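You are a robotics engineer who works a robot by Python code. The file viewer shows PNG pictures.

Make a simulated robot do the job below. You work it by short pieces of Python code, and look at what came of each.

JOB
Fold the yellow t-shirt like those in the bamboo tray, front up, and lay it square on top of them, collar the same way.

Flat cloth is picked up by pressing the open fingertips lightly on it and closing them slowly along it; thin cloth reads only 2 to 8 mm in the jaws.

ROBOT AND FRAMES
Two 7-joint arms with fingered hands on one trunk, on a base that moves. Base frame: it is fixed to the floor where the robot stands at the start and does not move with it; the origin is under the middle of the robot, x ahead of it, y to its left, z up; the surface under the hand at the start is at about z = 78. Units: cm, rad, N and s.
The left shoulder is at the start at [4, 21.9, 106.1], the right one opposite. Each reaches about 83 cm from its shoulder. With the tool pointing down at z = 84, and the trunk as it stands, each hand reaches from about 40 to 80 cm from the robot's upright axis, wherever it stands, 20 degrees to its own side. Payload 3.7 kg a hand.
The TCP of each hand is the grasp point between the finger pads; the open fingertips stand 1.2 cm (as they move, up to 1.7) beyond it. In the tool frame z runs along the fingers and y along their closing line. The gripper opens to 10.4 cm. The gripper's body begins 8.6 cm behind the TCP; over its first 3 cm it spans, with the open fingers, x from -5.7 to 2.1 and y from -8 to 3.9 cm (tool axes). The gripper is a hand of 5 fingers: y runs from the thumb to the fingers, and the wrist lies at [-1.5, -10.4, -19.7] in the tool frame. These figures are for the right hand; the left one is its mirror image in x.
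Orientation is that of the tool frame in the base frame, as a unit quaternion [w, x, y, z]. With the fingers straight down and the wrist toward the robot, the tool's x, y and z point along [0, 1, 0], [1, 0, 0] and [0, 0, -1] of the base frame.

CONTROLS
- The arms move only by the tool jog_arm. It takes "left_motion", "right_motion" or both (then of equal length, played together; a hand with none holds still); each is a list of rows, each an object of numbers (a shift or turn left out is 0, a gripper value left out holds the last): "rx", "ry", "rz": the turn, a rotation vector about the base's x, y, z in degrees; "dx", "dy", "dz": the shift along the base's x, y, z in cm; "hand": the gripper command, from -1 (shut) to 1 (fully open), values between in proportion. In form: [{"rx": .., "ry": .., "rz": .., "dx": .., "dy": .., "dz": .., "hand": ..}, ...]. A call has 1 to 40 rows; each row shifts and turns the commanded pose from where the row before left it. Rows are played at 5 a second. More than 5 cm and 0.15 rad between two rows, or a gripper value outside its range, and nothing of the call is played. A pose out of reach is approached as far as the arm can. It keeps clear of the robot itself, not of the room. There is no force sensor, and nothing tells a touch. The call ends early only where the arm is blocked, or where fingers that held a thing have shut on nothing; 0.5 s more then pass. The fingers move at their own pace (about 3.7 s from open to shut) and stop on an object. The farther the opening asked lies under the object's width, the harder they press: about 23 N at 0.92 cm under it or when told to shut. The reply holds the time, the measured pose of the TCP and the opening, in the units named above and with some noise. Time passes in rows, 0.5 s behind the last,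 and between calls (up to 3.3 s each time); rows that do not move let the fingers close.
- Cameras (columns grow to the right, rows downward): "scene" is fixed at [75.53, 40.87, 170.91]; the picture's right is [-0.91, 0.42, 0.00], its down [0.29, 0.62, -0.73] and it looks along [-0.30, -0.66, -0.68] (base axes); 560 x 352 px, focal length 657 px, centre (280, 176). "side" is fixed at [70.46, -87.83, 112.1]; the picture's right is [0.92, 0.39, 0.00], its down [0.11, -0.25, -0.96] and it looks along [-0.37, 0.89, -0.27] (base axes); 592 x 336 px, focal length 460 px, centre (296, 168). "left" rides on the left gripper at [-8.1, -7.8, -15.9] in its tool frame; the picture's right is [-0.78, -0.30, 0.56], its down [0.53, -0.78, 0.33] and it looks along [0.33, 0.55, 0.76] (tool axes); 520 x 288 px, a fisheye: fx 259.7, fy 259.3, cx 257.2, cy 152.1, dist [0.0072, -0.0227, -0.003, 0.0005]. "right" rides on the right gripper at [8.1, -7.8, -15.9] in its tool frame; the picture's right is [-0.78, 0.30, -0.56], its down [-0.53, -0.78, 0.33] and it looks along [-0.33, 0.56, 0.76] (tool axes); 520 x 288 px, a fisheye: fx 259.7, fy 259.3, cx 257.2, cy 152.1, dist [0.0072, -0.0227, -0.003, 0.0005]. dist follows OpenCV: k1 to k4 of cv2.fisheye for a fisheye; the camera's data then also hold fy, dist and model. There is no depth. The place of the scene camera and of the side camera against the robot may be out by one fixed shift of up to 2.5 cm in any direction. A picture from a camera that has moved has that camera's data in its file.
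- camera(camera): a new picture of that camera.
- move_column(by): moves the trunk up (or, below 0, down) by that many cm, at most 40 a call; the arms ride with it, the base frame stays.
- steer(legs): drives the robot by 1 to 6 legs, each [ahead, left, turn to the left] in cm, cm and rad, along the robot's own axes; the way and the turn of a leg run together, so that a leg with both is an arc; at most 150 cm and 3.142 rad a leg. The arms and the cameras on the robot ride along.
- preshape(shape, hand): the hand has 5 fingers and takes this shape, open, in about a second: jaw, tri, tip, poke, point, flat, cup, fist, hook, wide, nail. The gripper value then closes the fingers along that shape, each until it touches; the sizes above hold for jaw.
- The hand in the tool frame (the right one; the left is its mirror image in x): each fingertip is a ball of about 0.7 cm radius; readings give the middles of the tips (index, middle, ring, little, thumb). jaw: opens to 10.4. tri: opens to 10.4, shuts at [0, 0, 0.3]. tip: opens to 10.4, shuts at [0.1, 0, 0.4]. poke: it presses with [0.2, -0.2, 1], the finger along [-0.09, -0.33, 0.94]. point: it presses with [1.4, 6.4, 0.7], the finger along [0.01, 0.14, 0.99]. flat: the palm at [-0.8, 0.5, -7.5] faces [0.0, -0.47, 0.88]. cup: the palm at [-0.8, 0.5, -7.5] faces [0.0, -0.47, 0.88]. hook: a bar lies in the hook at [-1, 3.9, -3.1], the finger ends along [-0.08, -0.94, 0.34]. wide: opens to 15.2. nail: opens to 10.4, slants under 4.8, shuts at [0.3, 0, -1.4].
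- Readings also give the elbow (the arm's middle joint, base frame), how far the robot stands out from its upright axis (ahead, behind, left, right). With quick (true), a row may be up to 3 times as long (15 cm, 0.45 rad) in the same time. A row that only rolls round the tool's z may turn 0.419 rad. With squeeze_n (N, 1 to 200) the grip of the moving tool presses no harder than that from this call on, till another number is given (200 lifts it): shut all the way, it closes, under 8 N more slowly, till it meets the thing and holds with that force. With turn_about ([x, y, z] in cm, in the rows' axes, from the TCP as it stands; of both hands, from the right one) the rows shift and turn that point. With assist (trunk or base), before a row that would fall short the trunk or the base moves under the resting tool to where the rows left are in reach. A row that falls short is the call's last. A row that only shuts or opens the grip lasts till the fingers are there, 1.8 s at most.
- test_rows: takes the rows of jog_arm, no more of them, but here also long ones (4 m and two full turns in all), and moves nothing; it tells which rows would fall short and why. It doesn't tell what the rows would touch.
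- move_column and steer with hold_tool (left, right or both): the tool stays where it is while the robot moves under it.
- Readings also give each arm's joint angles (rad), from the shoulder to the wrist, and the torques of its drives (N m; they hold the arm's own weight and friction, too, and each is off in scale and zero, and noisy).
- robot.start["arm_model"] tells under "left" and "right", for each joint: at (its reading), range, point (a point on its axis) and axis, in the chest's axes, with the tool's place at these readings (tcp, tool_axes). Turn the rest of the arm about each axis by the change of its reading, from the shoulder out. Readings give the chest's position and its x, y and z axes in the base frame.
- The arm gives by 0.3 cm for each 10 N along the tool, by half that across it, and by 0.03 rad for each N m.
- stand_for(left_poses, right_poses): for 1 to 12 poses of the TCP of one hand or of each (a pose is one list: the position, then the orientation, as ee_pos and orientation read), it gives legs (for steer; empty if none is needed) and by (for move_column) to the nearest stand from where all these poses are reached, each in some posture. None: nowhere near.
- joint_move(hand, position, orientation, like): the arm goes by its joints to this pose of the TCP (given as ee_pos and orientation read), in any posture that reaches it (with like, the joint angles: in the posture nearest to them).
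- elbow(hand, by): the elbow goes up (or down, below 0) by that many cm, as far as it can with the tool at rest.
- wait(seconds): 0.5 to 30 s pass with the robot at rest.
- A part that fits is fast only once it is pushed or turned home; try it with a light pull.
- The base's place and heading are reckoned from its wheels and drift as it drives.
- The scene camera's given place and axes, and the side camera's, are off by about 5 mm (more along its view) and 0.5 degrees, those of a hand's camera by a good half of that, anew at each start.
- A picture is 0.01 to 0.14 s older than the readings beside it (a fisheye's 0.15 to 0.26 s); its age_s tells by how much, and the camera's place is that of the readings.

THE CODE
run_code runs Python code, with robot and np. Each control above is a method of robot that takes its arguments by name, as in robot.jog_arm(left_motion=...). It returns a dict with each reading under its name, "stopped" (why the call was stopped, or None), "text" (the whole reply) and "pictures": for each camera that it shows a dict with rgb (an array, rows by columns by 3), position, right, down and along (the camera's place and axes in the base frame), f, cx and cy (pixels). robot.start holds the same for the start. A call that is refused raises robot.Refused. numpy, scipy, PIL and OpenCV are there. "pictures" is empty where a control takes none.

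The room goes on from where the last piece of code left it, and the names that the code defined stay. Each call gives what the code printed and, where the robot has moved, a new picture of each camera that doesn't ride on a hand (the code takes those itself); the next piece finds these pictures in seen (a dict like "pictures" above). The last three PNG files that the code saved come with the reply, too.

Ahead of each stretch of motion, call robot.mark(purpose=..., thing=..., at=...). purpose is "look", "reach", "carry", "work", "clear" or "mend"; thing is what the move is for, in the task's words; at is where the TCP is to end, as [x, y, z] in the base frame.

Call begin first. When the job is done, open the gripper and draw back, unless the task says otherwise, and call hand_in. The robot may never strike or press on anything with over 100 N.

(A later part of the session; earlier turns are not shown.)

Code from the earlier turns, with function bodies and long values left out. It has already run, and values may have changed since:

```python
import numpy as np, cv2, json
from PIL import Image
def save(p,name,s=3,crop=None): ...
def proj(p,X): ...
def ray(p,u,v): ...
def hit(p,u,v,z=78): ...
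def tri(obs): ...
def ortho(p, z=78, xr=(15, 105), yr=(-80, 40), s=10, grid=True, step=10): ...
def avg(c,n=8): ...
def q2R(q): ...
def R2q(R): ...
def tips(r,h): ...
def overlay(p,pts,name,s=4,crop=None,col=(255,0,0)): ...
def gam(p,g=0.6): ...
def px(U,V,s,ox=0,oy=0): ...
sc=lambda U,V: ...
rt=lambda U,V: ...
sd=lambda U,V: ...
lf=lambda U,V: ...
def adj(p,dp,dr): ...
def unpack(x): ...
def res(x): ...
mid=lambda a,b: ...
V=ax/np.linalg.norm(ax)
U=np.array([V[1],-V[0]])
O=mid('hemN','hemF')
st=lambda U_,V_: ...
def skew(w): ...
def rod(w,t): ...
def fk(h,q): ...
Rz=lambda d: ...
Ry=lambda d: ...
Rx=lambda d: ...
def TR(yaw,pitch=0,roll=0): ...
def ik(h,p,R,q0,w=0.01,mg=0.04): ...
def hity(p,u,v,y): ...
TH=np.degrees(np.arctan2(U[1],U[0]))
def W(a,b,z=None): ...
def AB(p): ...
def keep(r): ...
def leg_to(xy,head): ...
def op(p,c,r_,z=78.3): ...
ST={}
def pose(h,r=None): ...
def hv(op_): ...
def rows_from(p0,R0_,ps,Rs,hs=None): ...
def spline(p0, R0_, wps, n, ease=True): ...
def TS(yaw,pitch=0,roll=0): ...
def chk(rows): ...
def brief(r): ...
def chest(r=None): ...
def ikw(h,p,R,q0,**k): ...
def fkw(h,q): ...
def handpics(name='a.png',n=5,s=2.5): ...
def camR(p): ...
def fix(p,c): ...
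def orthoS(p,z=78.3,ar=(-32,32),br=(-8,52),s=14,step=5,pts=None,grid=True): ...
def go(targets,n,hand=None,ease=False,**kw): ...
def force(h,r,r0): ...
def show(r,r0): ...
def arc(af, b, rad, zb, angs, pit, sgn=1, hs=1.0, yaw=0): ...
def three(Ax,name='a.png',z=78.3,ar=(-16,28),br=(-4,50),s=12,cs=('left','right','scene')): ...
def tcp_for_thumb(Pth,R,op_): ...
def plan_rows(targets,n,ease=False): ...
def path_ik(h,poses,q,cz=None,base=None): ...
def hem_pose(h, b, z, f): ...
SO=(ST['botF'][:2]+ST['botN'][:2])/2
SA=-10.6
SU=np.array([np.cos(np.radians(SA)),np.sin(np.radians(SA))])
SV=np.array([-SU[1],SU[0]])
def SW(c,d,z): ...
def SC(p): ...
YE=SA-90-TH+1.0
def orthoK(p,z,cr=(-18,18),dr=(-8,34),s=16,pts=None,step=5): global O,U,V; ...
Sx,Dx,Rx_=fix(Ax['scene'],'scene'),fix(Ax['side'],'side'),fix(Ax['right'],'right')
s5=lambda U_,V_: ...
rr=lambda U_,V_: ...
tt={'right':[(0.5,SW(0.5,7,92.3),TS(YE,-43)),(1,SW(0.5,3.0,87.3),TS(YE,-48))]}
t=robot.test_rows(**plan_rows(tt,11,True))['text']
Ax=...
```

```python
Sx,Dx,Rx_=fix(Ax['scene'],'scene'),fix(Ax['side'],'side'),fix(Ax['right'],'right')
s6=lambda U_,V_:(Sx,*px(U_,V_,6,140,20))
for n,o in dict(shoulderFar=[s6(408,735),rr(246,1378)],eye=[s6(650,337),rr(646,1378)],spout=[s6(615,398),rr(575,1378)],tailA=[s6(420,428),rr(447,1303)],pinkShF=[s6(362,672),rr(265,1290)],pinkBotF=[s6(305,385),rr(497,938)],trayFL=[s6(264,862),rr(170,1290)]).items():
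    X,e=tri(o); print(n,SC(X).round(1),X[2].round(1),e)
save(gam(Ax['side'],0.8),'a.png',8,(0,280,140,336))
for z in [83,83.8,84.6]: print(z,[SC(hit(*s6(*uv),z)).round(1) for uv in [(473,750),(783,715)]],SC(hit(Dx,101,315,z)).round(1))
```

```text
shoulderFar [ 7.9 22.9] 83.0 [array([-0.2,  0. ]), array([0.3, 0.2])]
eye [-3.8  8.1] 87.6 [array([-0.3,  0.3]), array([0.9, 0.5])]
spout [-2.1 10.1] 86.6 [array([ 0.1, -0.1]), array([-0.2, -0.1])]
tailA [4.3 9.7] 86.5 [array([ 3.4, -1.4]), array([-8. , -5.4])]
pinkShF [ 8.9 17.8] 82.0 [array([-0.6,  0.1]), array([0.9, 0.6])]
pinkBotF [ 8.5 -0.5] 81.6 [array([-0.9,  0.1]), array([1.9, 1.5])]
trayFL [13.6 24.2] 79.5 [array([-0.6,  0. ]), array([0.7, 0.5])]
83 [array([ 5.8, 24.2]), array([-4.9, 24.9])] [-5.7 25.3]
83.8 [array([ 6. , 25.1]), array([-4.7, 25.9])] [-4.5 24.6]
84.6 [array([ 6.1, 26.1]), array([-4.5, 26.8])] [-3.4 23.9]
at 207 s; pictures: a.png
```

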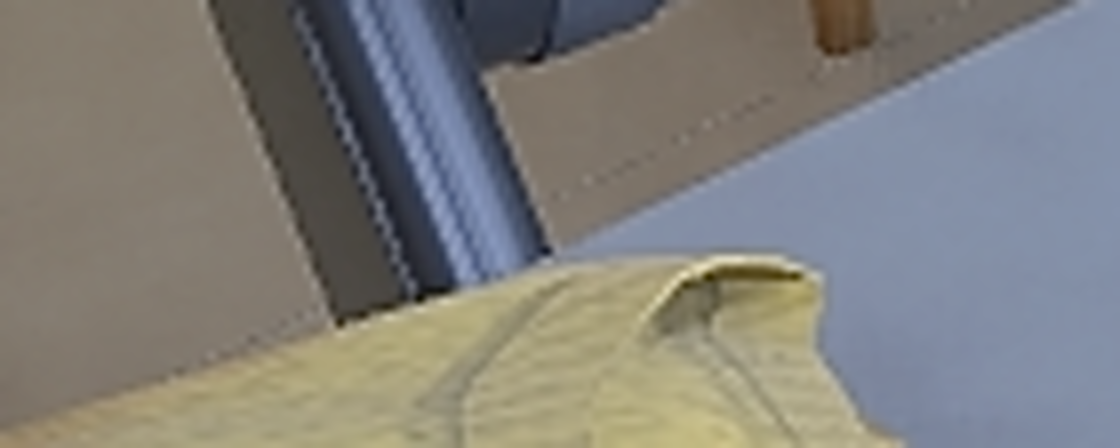

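```python
r=go({'right':[(0.6,SW(0.65,0.6,85.8),TS(YE,-48)),(1,SW(0.7,-0.3,84.7),TS(YE,-48))]},8,ease=True); brief(r); print(r['right_fingertips'])
Ax=handpics(n=4)
save(gam(Ax['scene'],0.8),'b.png',6,(140,20,330,190))
Image.fromarray(np.hstack([orthoK(gam(fix(Ax[c],c),.8),z) for c,z in [('right',83.5),('scene',83.5)]])).save('c.png')
```

```text
left ab [-4.98 51.9 ] z 97.12 open 9.52 tipz [96.79 96.72 97.1  98.96 96.98] q [1.143, 1.424, -1.042, 1.906, 1.819, -1.1, -0.461] tq [8.46, 4.17, 7.15, 0.07, 0.28, 0.71, -0.02]
right ab [ -8.45 -29.13] z 84.77 open 0.37 tipz [83.83 84.03 84.55 85.27 85.22] q [1.735, 1.388, -2.086, 1.374, 1.866, -1.276, 1.309] tq [9.13, -1.73, 7.44, 0.63, -0.09, -0.04, 0.09]
stopped None clock 212.6 chest [14.79, -22.72, 115.16]
[[0.61, 0.92, 0.38], [-1.07, 0.79, 0.24], [-2.78, 0.27, 0.04], [-4.29, 0.46, -1.24], [-0.09, -0.76, 0.17]]
at 222 s; pictures: scene, side, a.png, b.png, c.png
```

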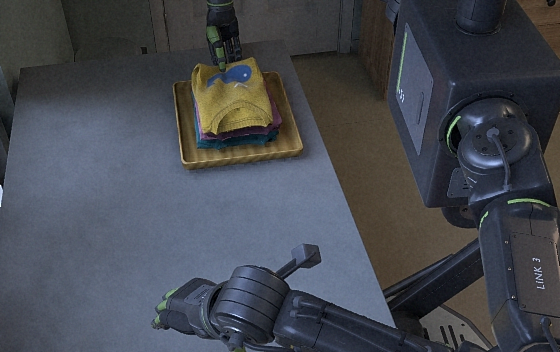

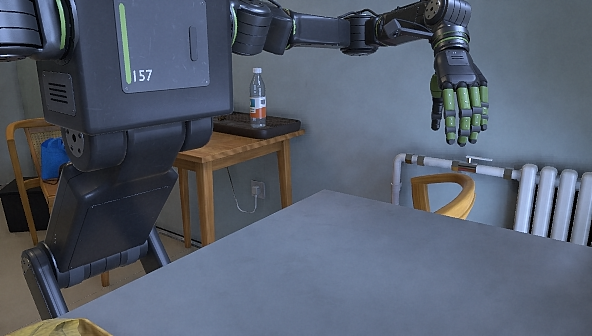

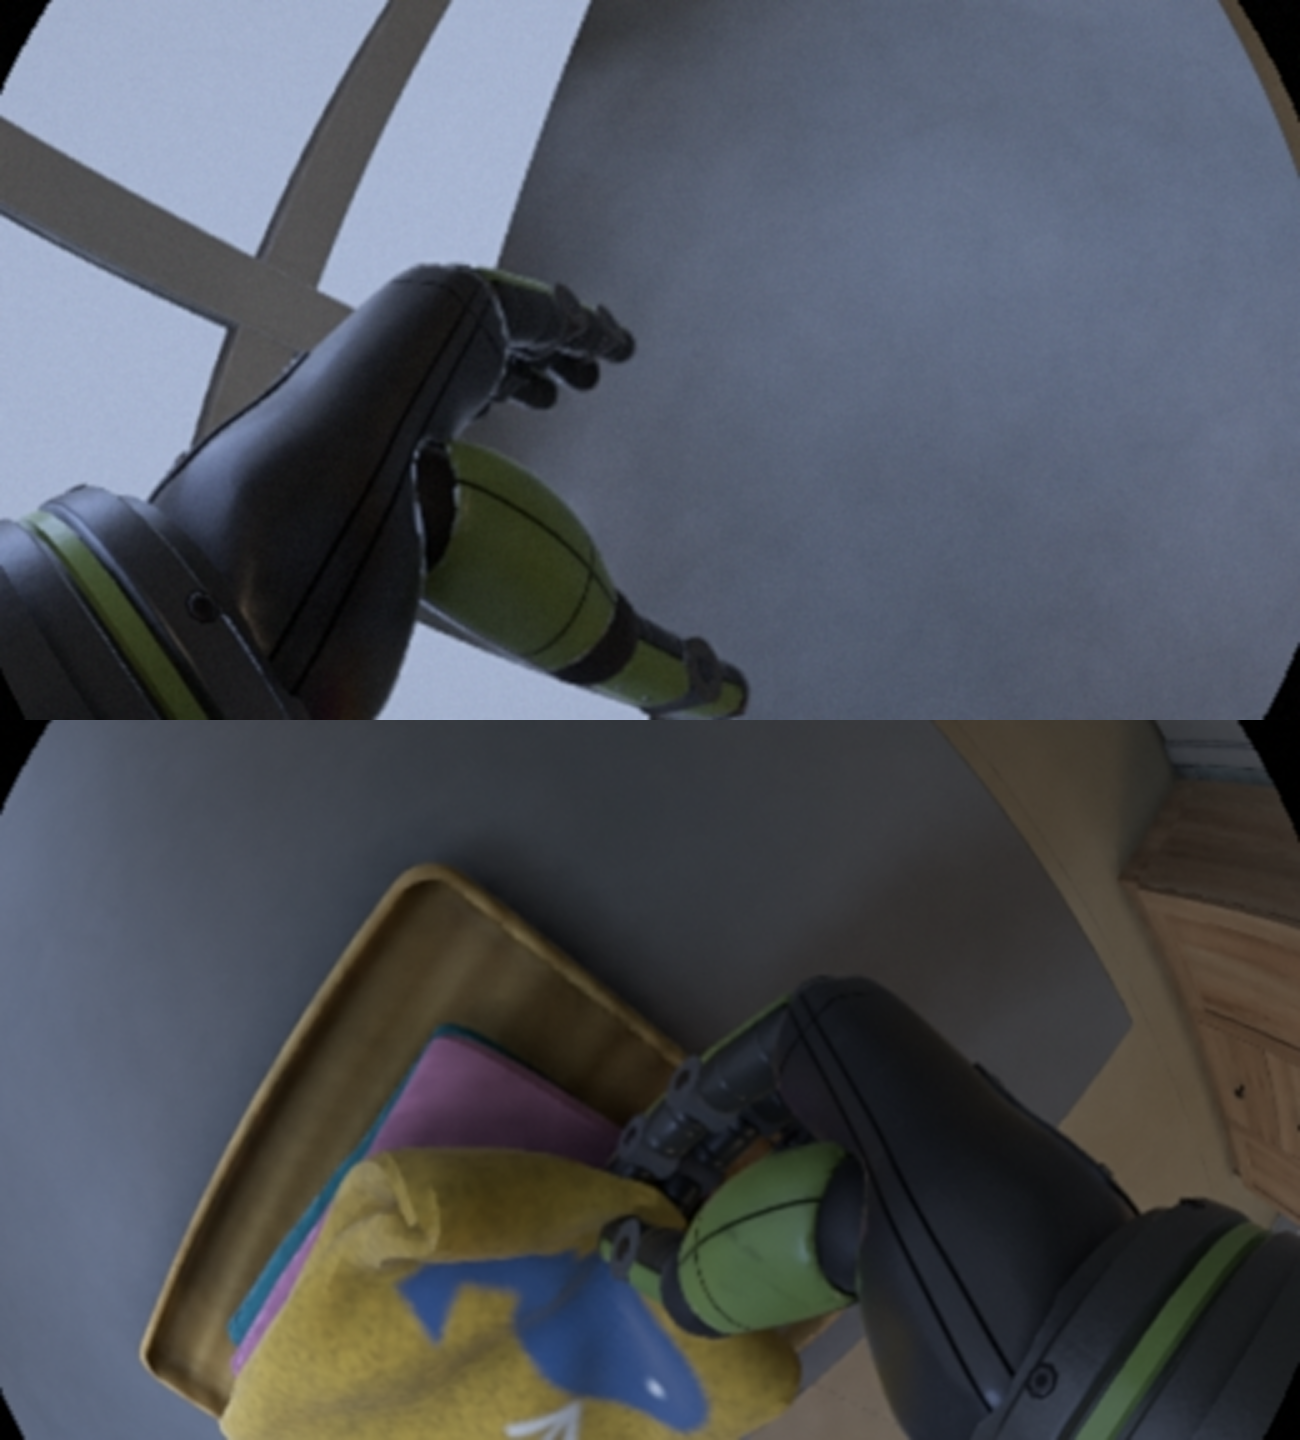

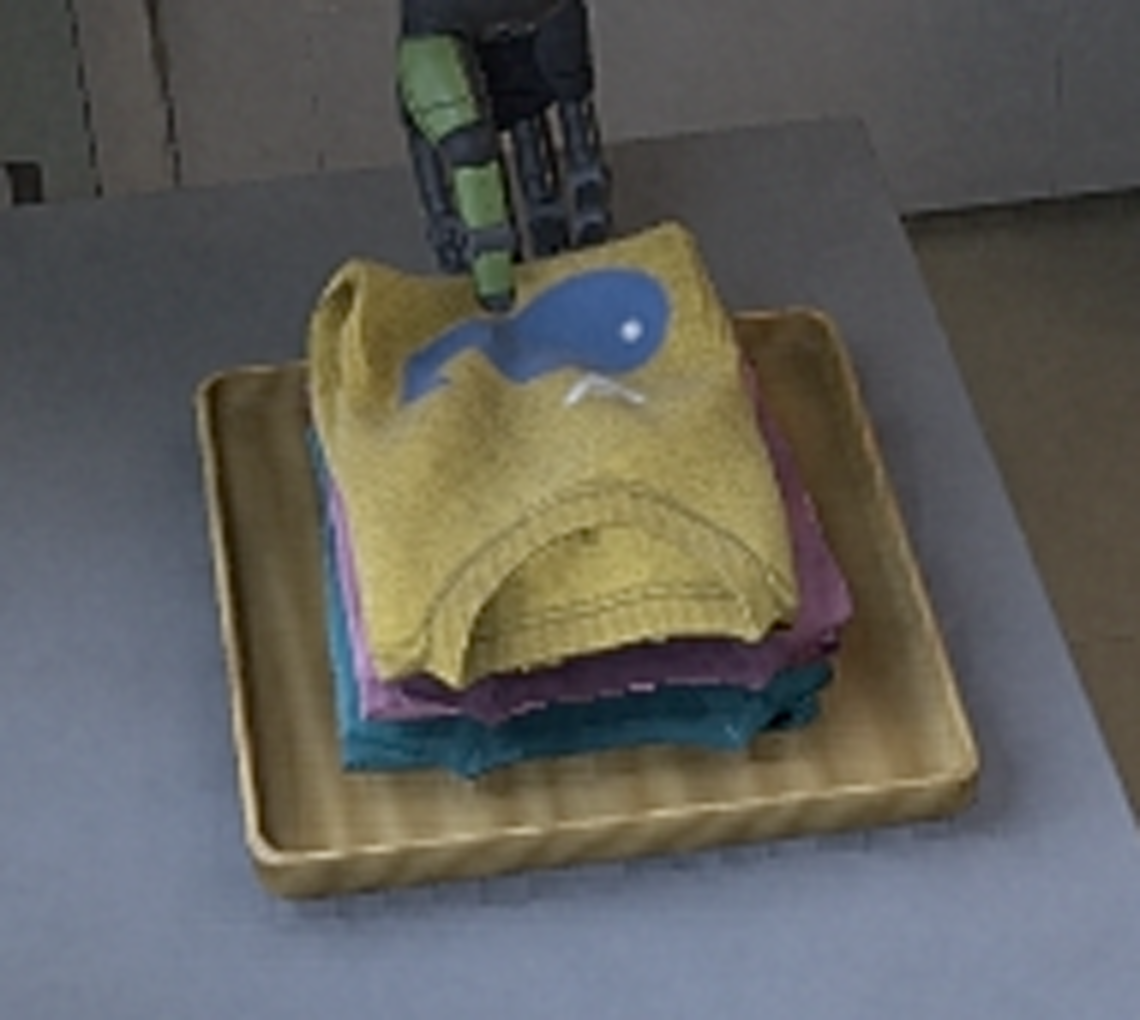

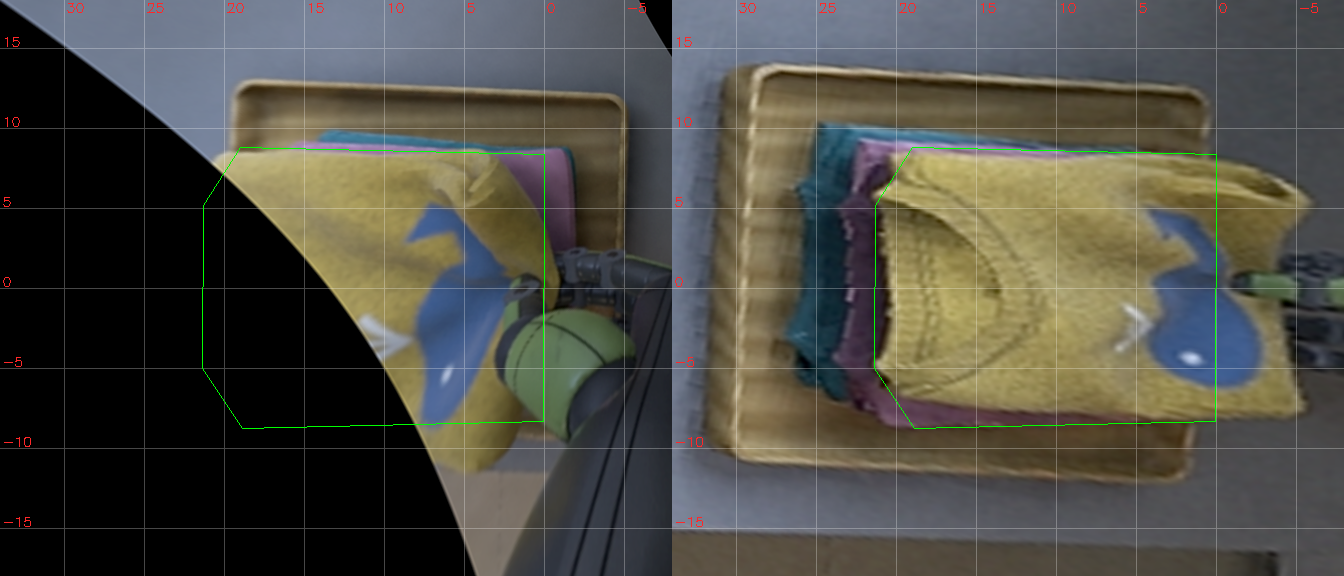

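```python
robot.mark(purpose='clear',thing='let go of the folded yellow t-shirt on the stack',at=SW(0.7,-7,89).round(1).tolist())
tt={'right':[(0.4,SW(0.7,-0.7,84.6),TS(YE,-38)),(0.75,SW(0.7,-4.3,85.0),TS(YE,-30)),(1,SW(0.7,-6,89),TS(YE,-30))]}
t=robot.test_rows(**plan_rows(tt,16))['text']; print(t)
if 'fall short' not in t:
    r=go(tt,16,hand=3.8); brief(r)
    Ax=handpics(n=4)
    save(gam(Ax['scene'],0.8),'b.png',6,(140,20,330,190))
    Image.fromarray(np.hstack([orthoK(gam(fix(Ax[c],c),.8),z) for c,z in [('right',84),('scene',84)]])).save('c.png')
```

```text
every row is in reach
right fingertips at the last pose, as now bent (base frame): [[35.9, -87.3, 88.3], [34.2, -86.9, 88.4], [32.7, -86.4, 88.9], [30.9, -86.9, 89.9], [35.4, -85.9, 89.3]]
left ab [-4.99 51.89] z 97.14 open 9.52 tipz [96.82 96.76 97.14 99.   96.99] q [1.143, 1.424, -1.04, 1.906, 1.819, -1.101, -0.461] tq [8.07, 3.95, 7.59, 0.39, 0.28, 0.78, -0.01]
right ab [ -7.65 -34.77] z 89.08 open 3.7 tipz [87.33 87.48 87.73 88.69 90.21] q [1.939, 1.433, -2.115, 1.459, 1.52, -1.384, 1.435] tq [7.8, -5.45, 7.76, 0.64, -0.2, 0.02, 0.0]
stopped None clock 226.3 chest [14.77, -22.72, 115.15]
at 235 s; pictures: scene, side, a.png, b.png, c.png
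```

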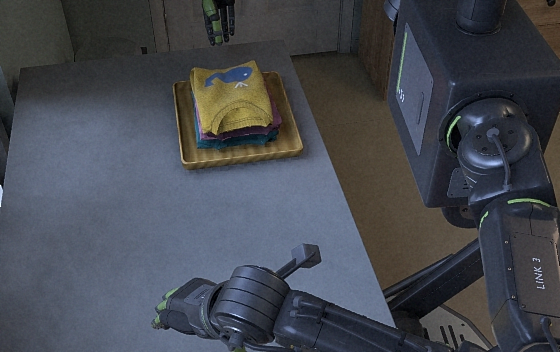

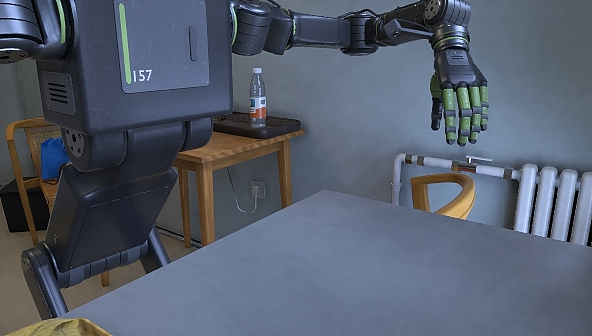

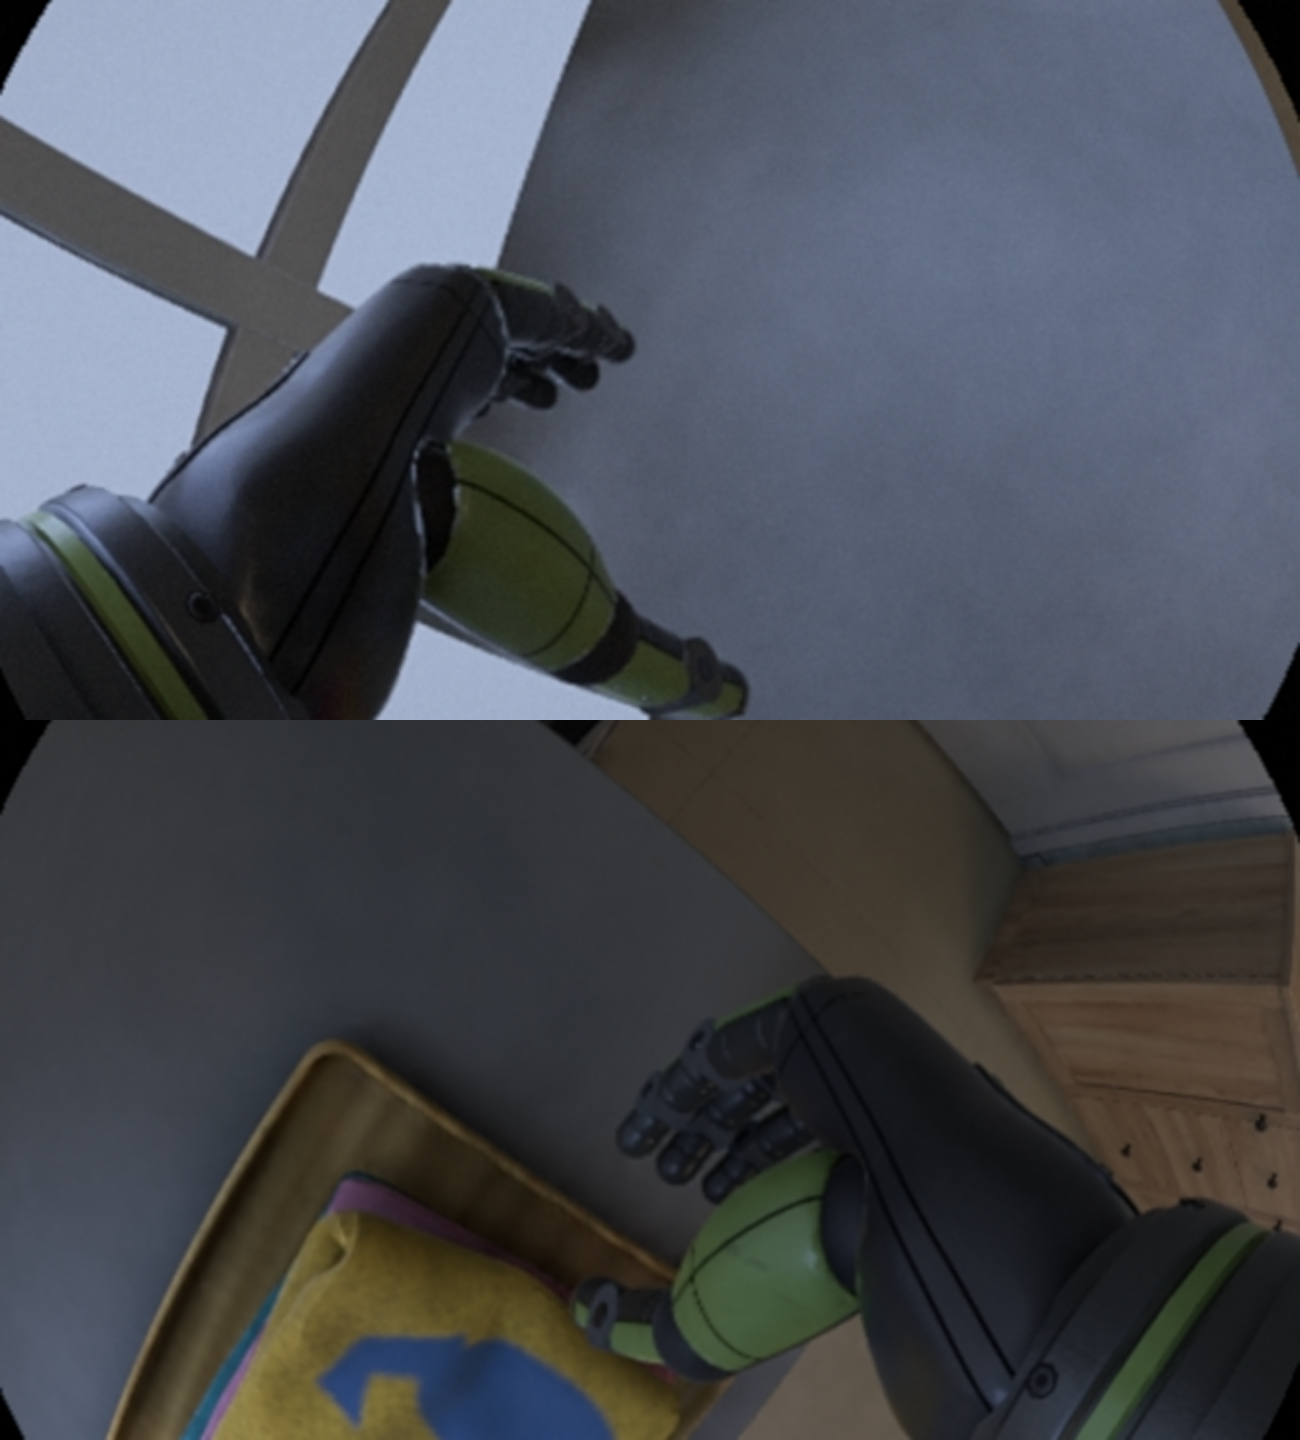

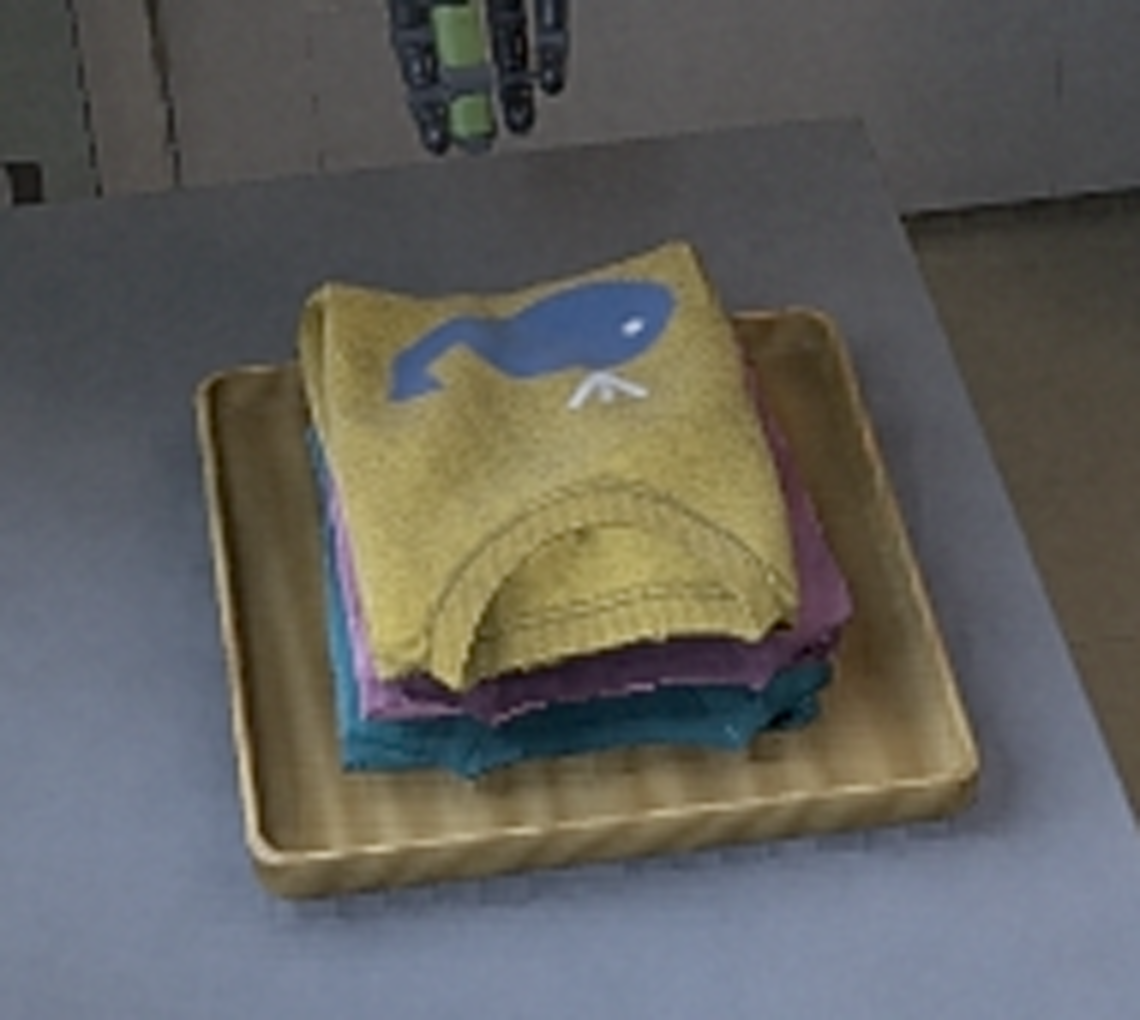

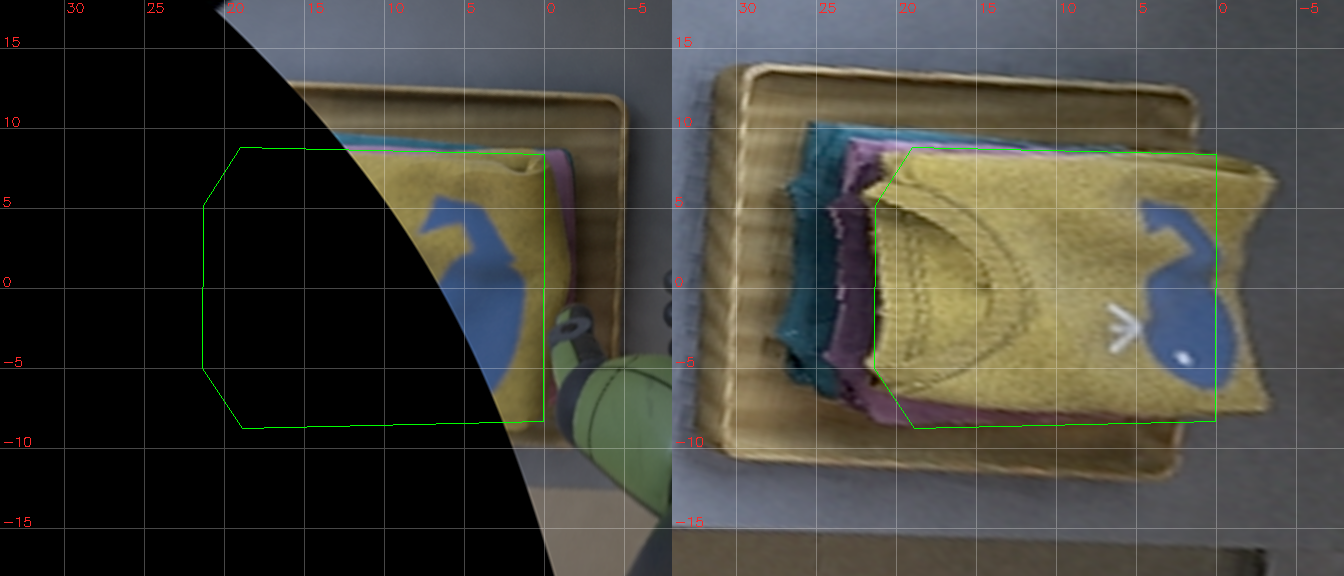

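```python
Sx,Dx,Rx_=fix(Ax['scene'],'scene'),fix(Ax['side'],'side'),fix(Ax['right'],'right')
for n,o in dict(cornerFar=[s6(328,285),rr(350,1240)],cornerNear=[s6(680,243),rr(665,1430)],tailTip=[s6(387,402),rr(358,1425)],tailTip2=[s6(392,362),rr(318,1382)],notch=[s6(497,320),rr(470,1345)]).items():
    X,e=tri(o); print(n,SC(X).round(1),X[2].round(1),e)
save(gam(Ax['right'],0.6),'a.png',5,(40,150,310,288))
save(gam(Ax['side'],0.8),'b.png',8,(0,290,140,336))
```

```text
cornerFar [ 7.3 -0.1] 86.4 [array([-1.2,  0.2]), array([2.7, 1.9])]
cornerNear [-6.5  0.9] 86.7 [array([-0.2,  0.2]), array([0.7, 0.3])]
tailTip [4.9 6.6] 85.6 [array([ 4.2, -1.5]), array([-9.4, -5.4])]
tailTip2 [5.7 5.4] 86.2 [array([-1.4,  0.4]), array([3.1, 2. ])]
notch [1.2 1.8] 84.8 [array([-1.6,  0.7]), array([3.8, 2.1])]
at 235 s; pictures: a.png, b.png
```

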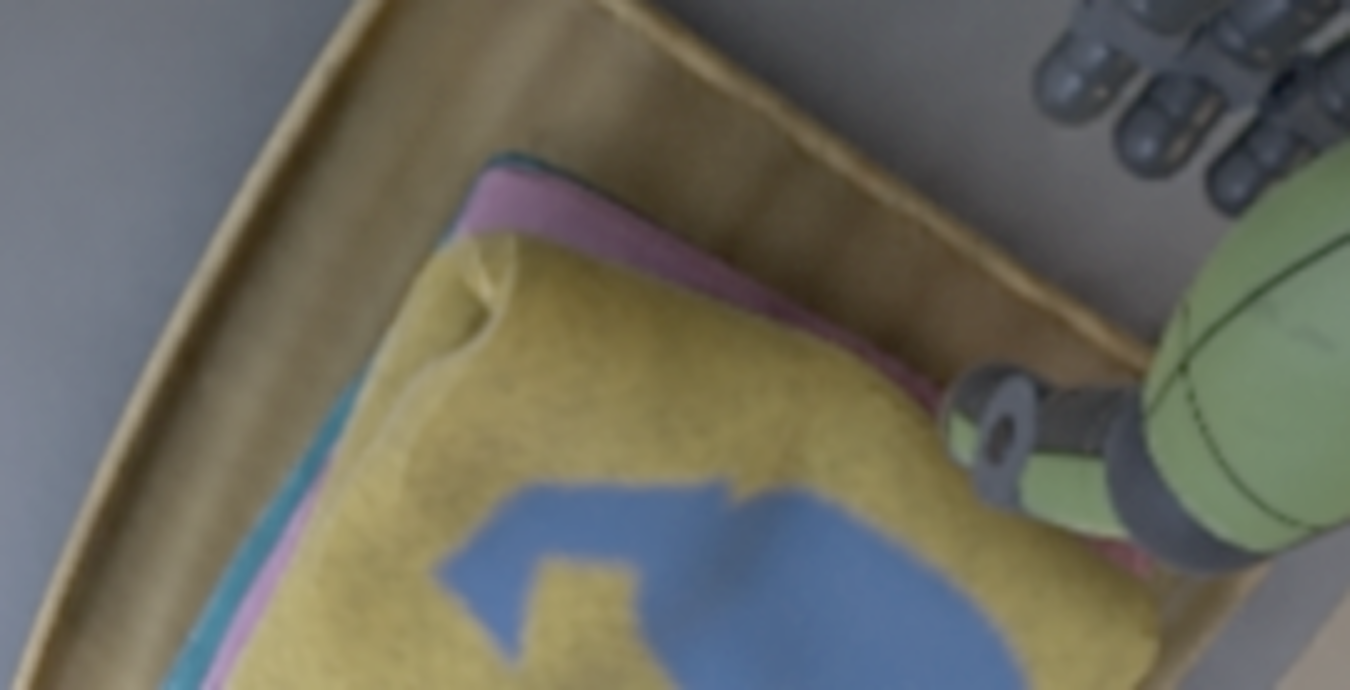

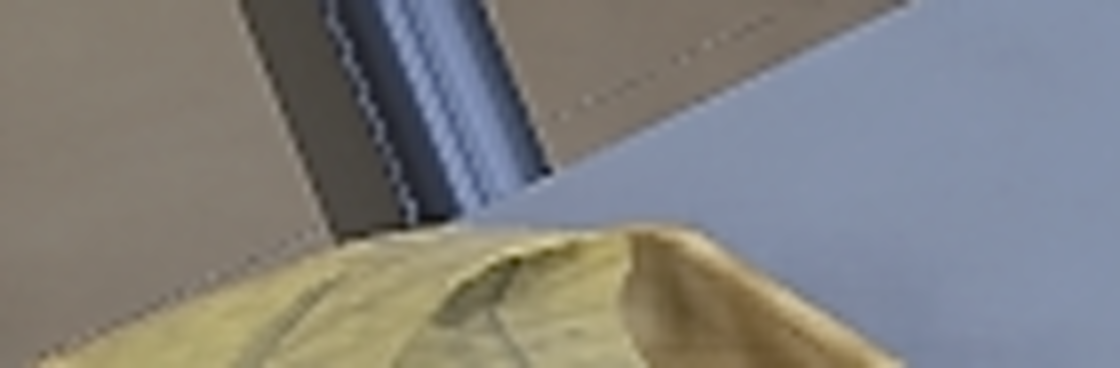

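```python
robot.mark(purpose='work',thing='press the fold of the yellow t-shirt flat on the stack',at=SW(0.3,2.2,84).round(1).tolist())
YP=SA-TH+6
tt={'right':[(0.4,SW(0.5,-3,91.5),TS(-45,-14)),(0.8,SW(0.3,1.8,90.5),TS(YP-5,0)),(1,SW(0.3,2.2,88.3),TS(YP,0))]}
m=plan_rows(tt,19,True); print(chk(m['right_motion']))
t=robot.test_rows(**m)['text']; print(t)
if 'fall short' not in t:
    r0=go(tt,19,hand=10.4,ease=True); show(r0,r0); print([SC(p).round(1) for p in tips(r0,'right')])
    r=go({'right':(SW(0.3,2.2,84.0),TS(YP,0))},7,ease=True); show(r,r0)
    Ax=handpics(n=4)
    save(gam(Ax['scene'],0.8),'b.png',6,(140,20,330,190))
```

```text
(np.float64(1.02), np.float64(0.205))
every row is in reach
right fingertips at the last pose, as now bent (base frame): [[39.1, -78.1, 88.0], [39.0, -79.8, 88.0], [38.8, -81.5, 88.3], [39.0, -83.0, 89.6], [33.7, -78.3, 88.1]]
Traceback (most recent call last):
  File "code61", line 8, in <module>
    r0=go(tt,19,hand=10.4,ease=True); show(r0,r0); print([SC(p).round(1) for p in tips(r0,'right')])
  File "code15", line 10, in go
    r=keep(robot.jog_arm(**m,**kw))
           ~~~~~~~~~~~~~^^^^^^^^^^
Refused: row 9 steps farther than a row can; nothing moved
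at 237 s; pictures: scene, side
```

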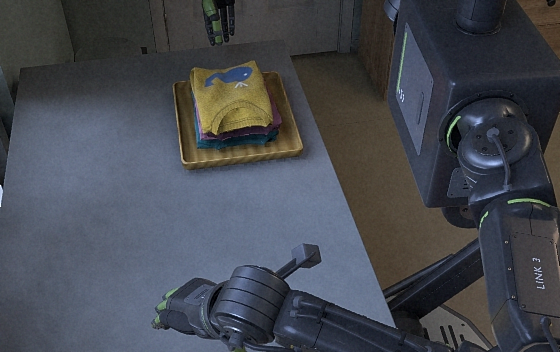

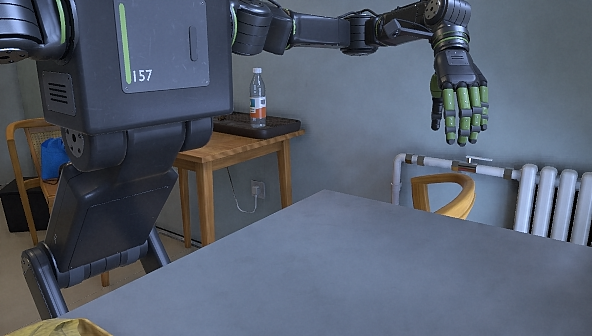

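```python
tt={'right':[(0.42,SW(0.5,-3,91.5),TS(-37,-14)),(0.82,SW(0.3,1.8,90.5),TS(YP-8,-1)),(1,SW(0.3,2.2,88.3),TS(YP,0))]}
n=16
while chk(plan_rows(tt,n,True)['right_motion'])[1]>0.145: n+=1
r0=go(tt,n,hand=10.4,ease=True); show(r0,r0); print(n,[SC(p).round(1) for p in tips(r0,'right')])
r=go({'right':(SW(0.3,2.2,84.0),TS(YP,0))},7,ease=True); show(r,r0)
Ax=handpics(n=4)
save(gam(Ax['scene'],0.8),'b.png',6,(140,20,330,190))
```

```text
left cmd 97.0 z 97.14 ab [-5.04 51.9 ] F 0.0 [0. 0. 0. 0. 0. 0. 0.] tip [ 5.86  0.32  5.86  0.39 -5.94  0.15] op 9.52
right cmd 88.3 z 88.42 ab [ -9.23 -26.64] F 0.0 [0. 0. 0. 0. 0. 0. 0.] tip [ 5.81  0.31  5.92  0.44 -5.99  0.18] op 10.14
20 [array([5.9, 3.5]), array([6.2, 1.8]), array([6.4, 0.1]), array([ 6.1, -1.4]), array([-5.7,  1.8])]
left cmd 97.0 z 97.12 ab [-5.09 51.93] F 0.2 [ 0.18 -0.94  0.2  -0.07  0.03 -0.14  0.03] tip [ 5.86  0.32  5.86  0.39 -5.94  0.15] op 9.52
right cmd 84.0 z 84.22 ab [ -9.27 -26.65] F 3.6 [-0.21  2.83 -1.35  0.39  0.05 -0.47 -0.02] tip [ 5.85  0.29  5.92  0.44 -6.02  0.13] op 10.15
at 254 s; pictures: scene, side, a.png, b.png
```

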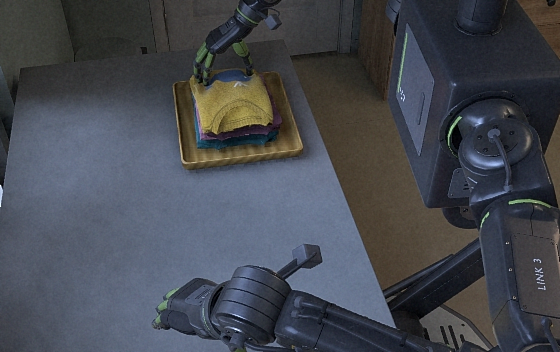

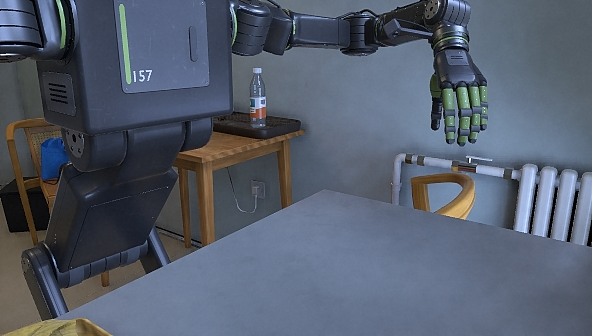

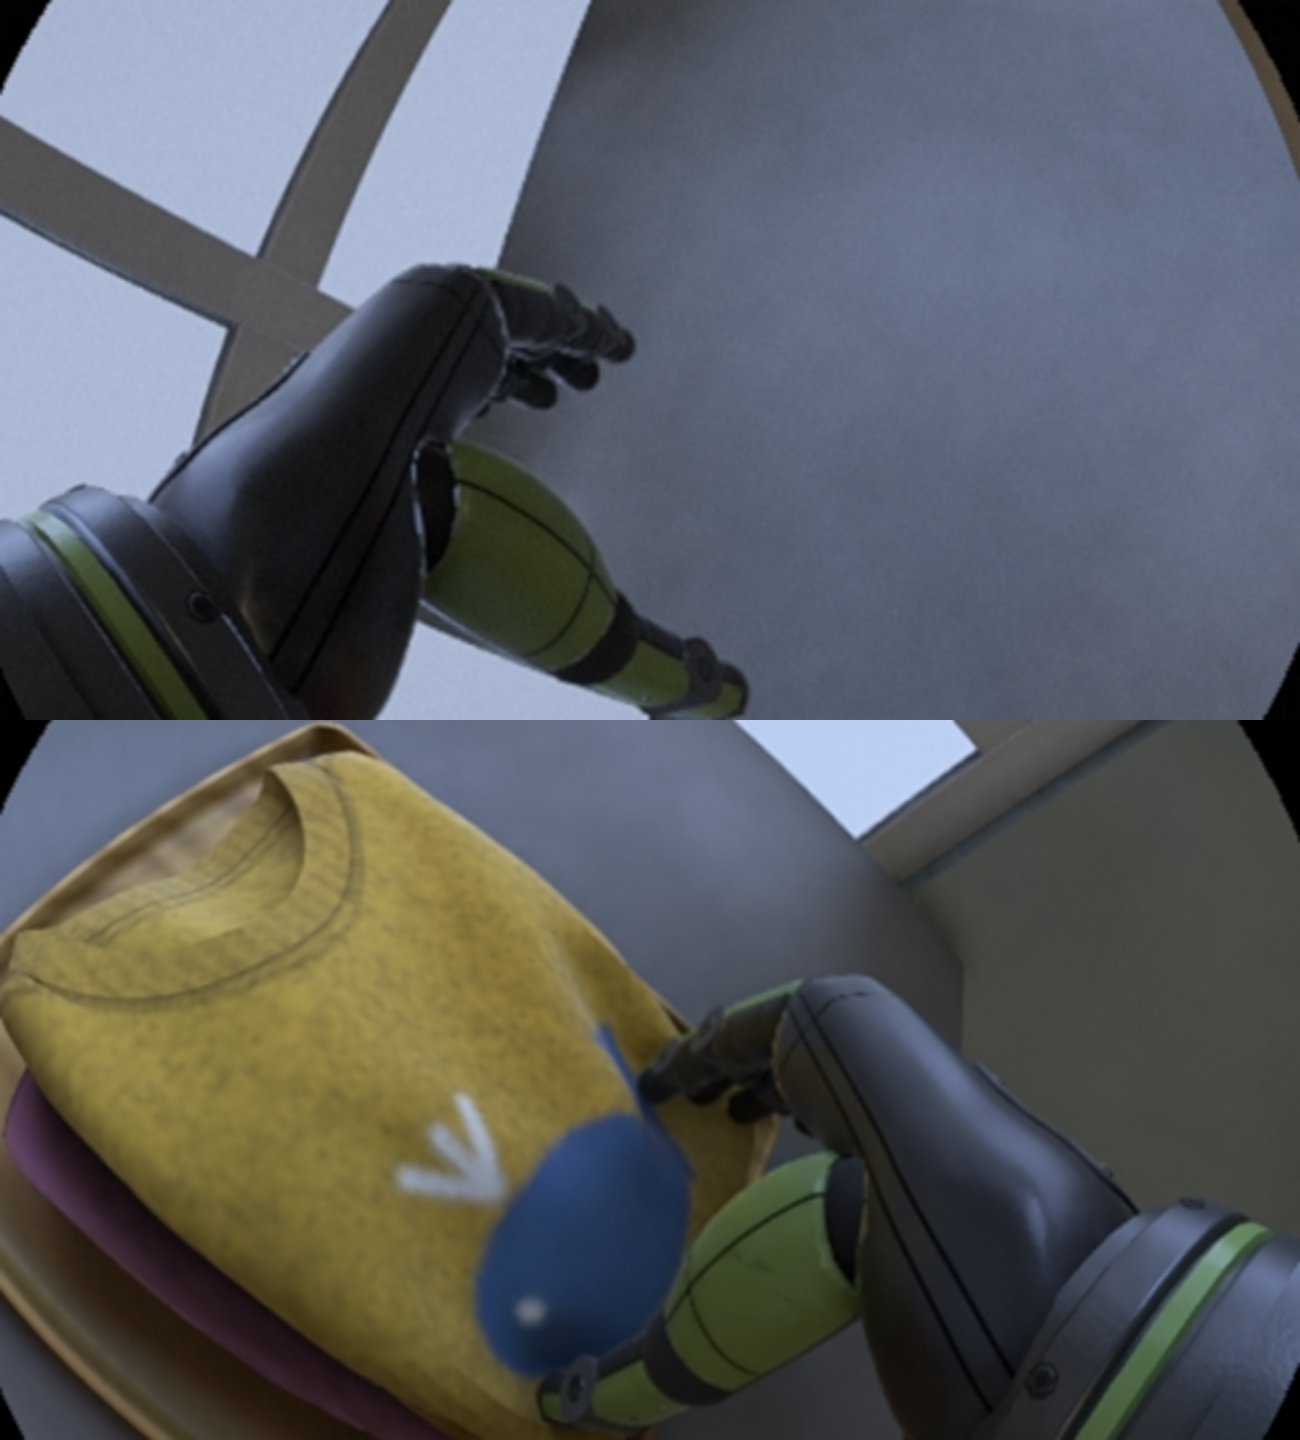

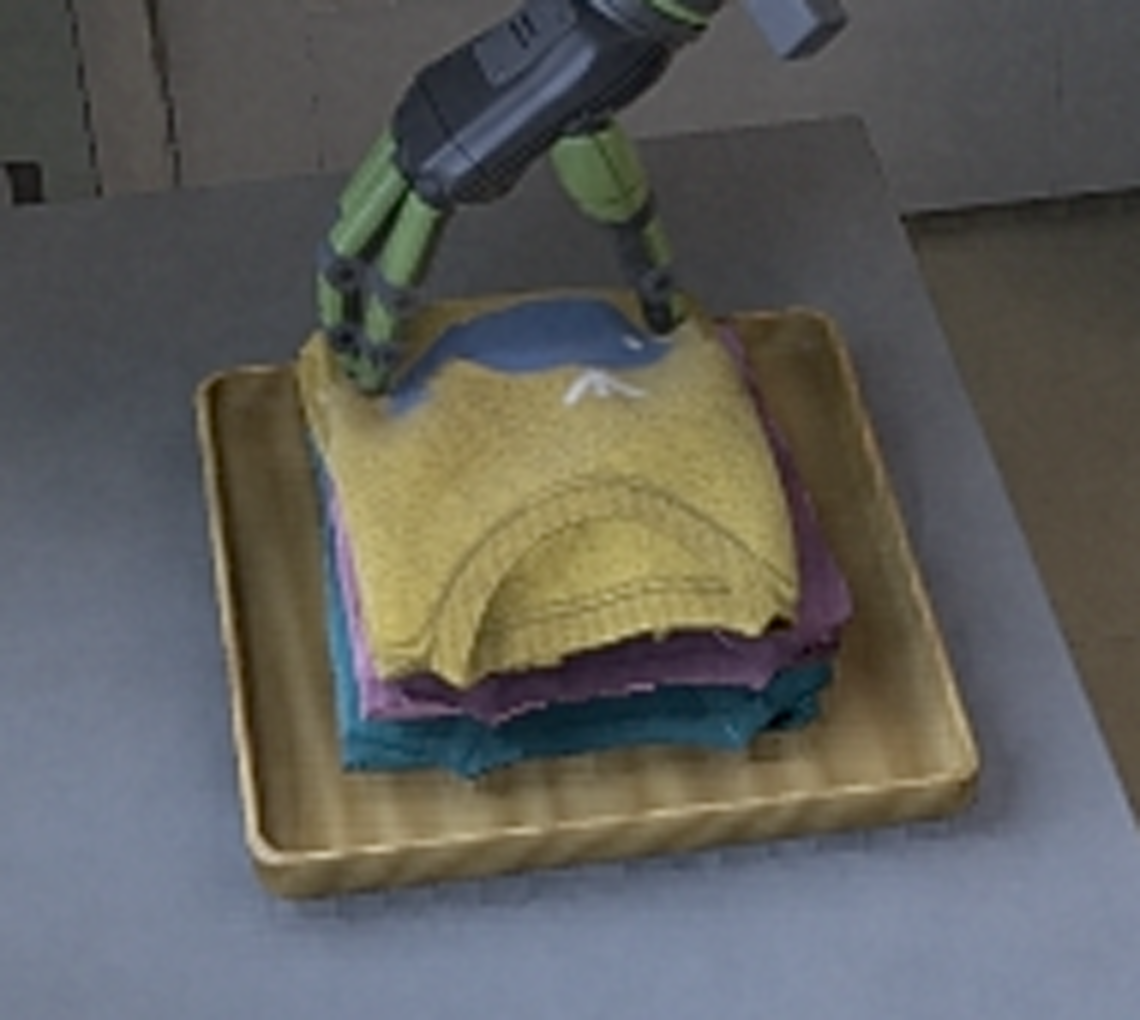

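```python
robot.mark(purpose='clear',thing='draw back from the folded yellow t-shirt',at=SW(-1,-2,96).round(1).tolist())
tt={'right':[(0.45,SW(0.3,2.2,88.5),TS(YP,0)),(1,SW(-1,-2,96),TS(YP,0))]}
t=robot.test_rows(**plan_rows(tt,9,True))['text']; print(t)
if 'fall short' not in t:
    r=go(tt,9,hand=10.4,ease=True); brief(r)
    Ax=handpics(n=5)
    save(gam(Ax['scene'],0.8),'b.png',6,(140,20,330,190))
    Image.fromarray(np.hstack([orthoK(gam(fix(Ax[c],c),.8),z) for c,z in [('right',84.5),('scene',84.5)]])).save('c.png')
```

```text
every row is in reach
right fingertips at the last pose, as now bent (base frame): [[39.4, -82.1, 95.6], [40.2, -83.9, 95.7], [40.2, -85.5, 96.1], [39.7, -87.1, 98.0], [28.8, -81.8, 96.0]]
left ab [-5.08 51.9 ] z 97.13 open 9.52 tipz [96.81 96.75 97.13 98.99 96.98] q [1.196, 1.428, -1.1, 1.906, 1.826, -1.093, -0.463] tq [8.07, 3.17, 7.23, 0.3, 0.28, 0.62, -0.02]
right ab [ -9.94 -30.98] z 96.07 open 10.31 tipz [95.72 95.76 96.03 97.95 95.91] q [1.941, 1.808, -1.836, 1.84, 1.655, -1.054, -0.232] tq [3.56, -5.42, 8.35, 1.83, 0.02, 0.85, 0.07]
stopped None clock 257.8 chest [14.73, -22.69, 115.11]
at 269 s; pictures: scene, side, a.png, b.png, c.png
```

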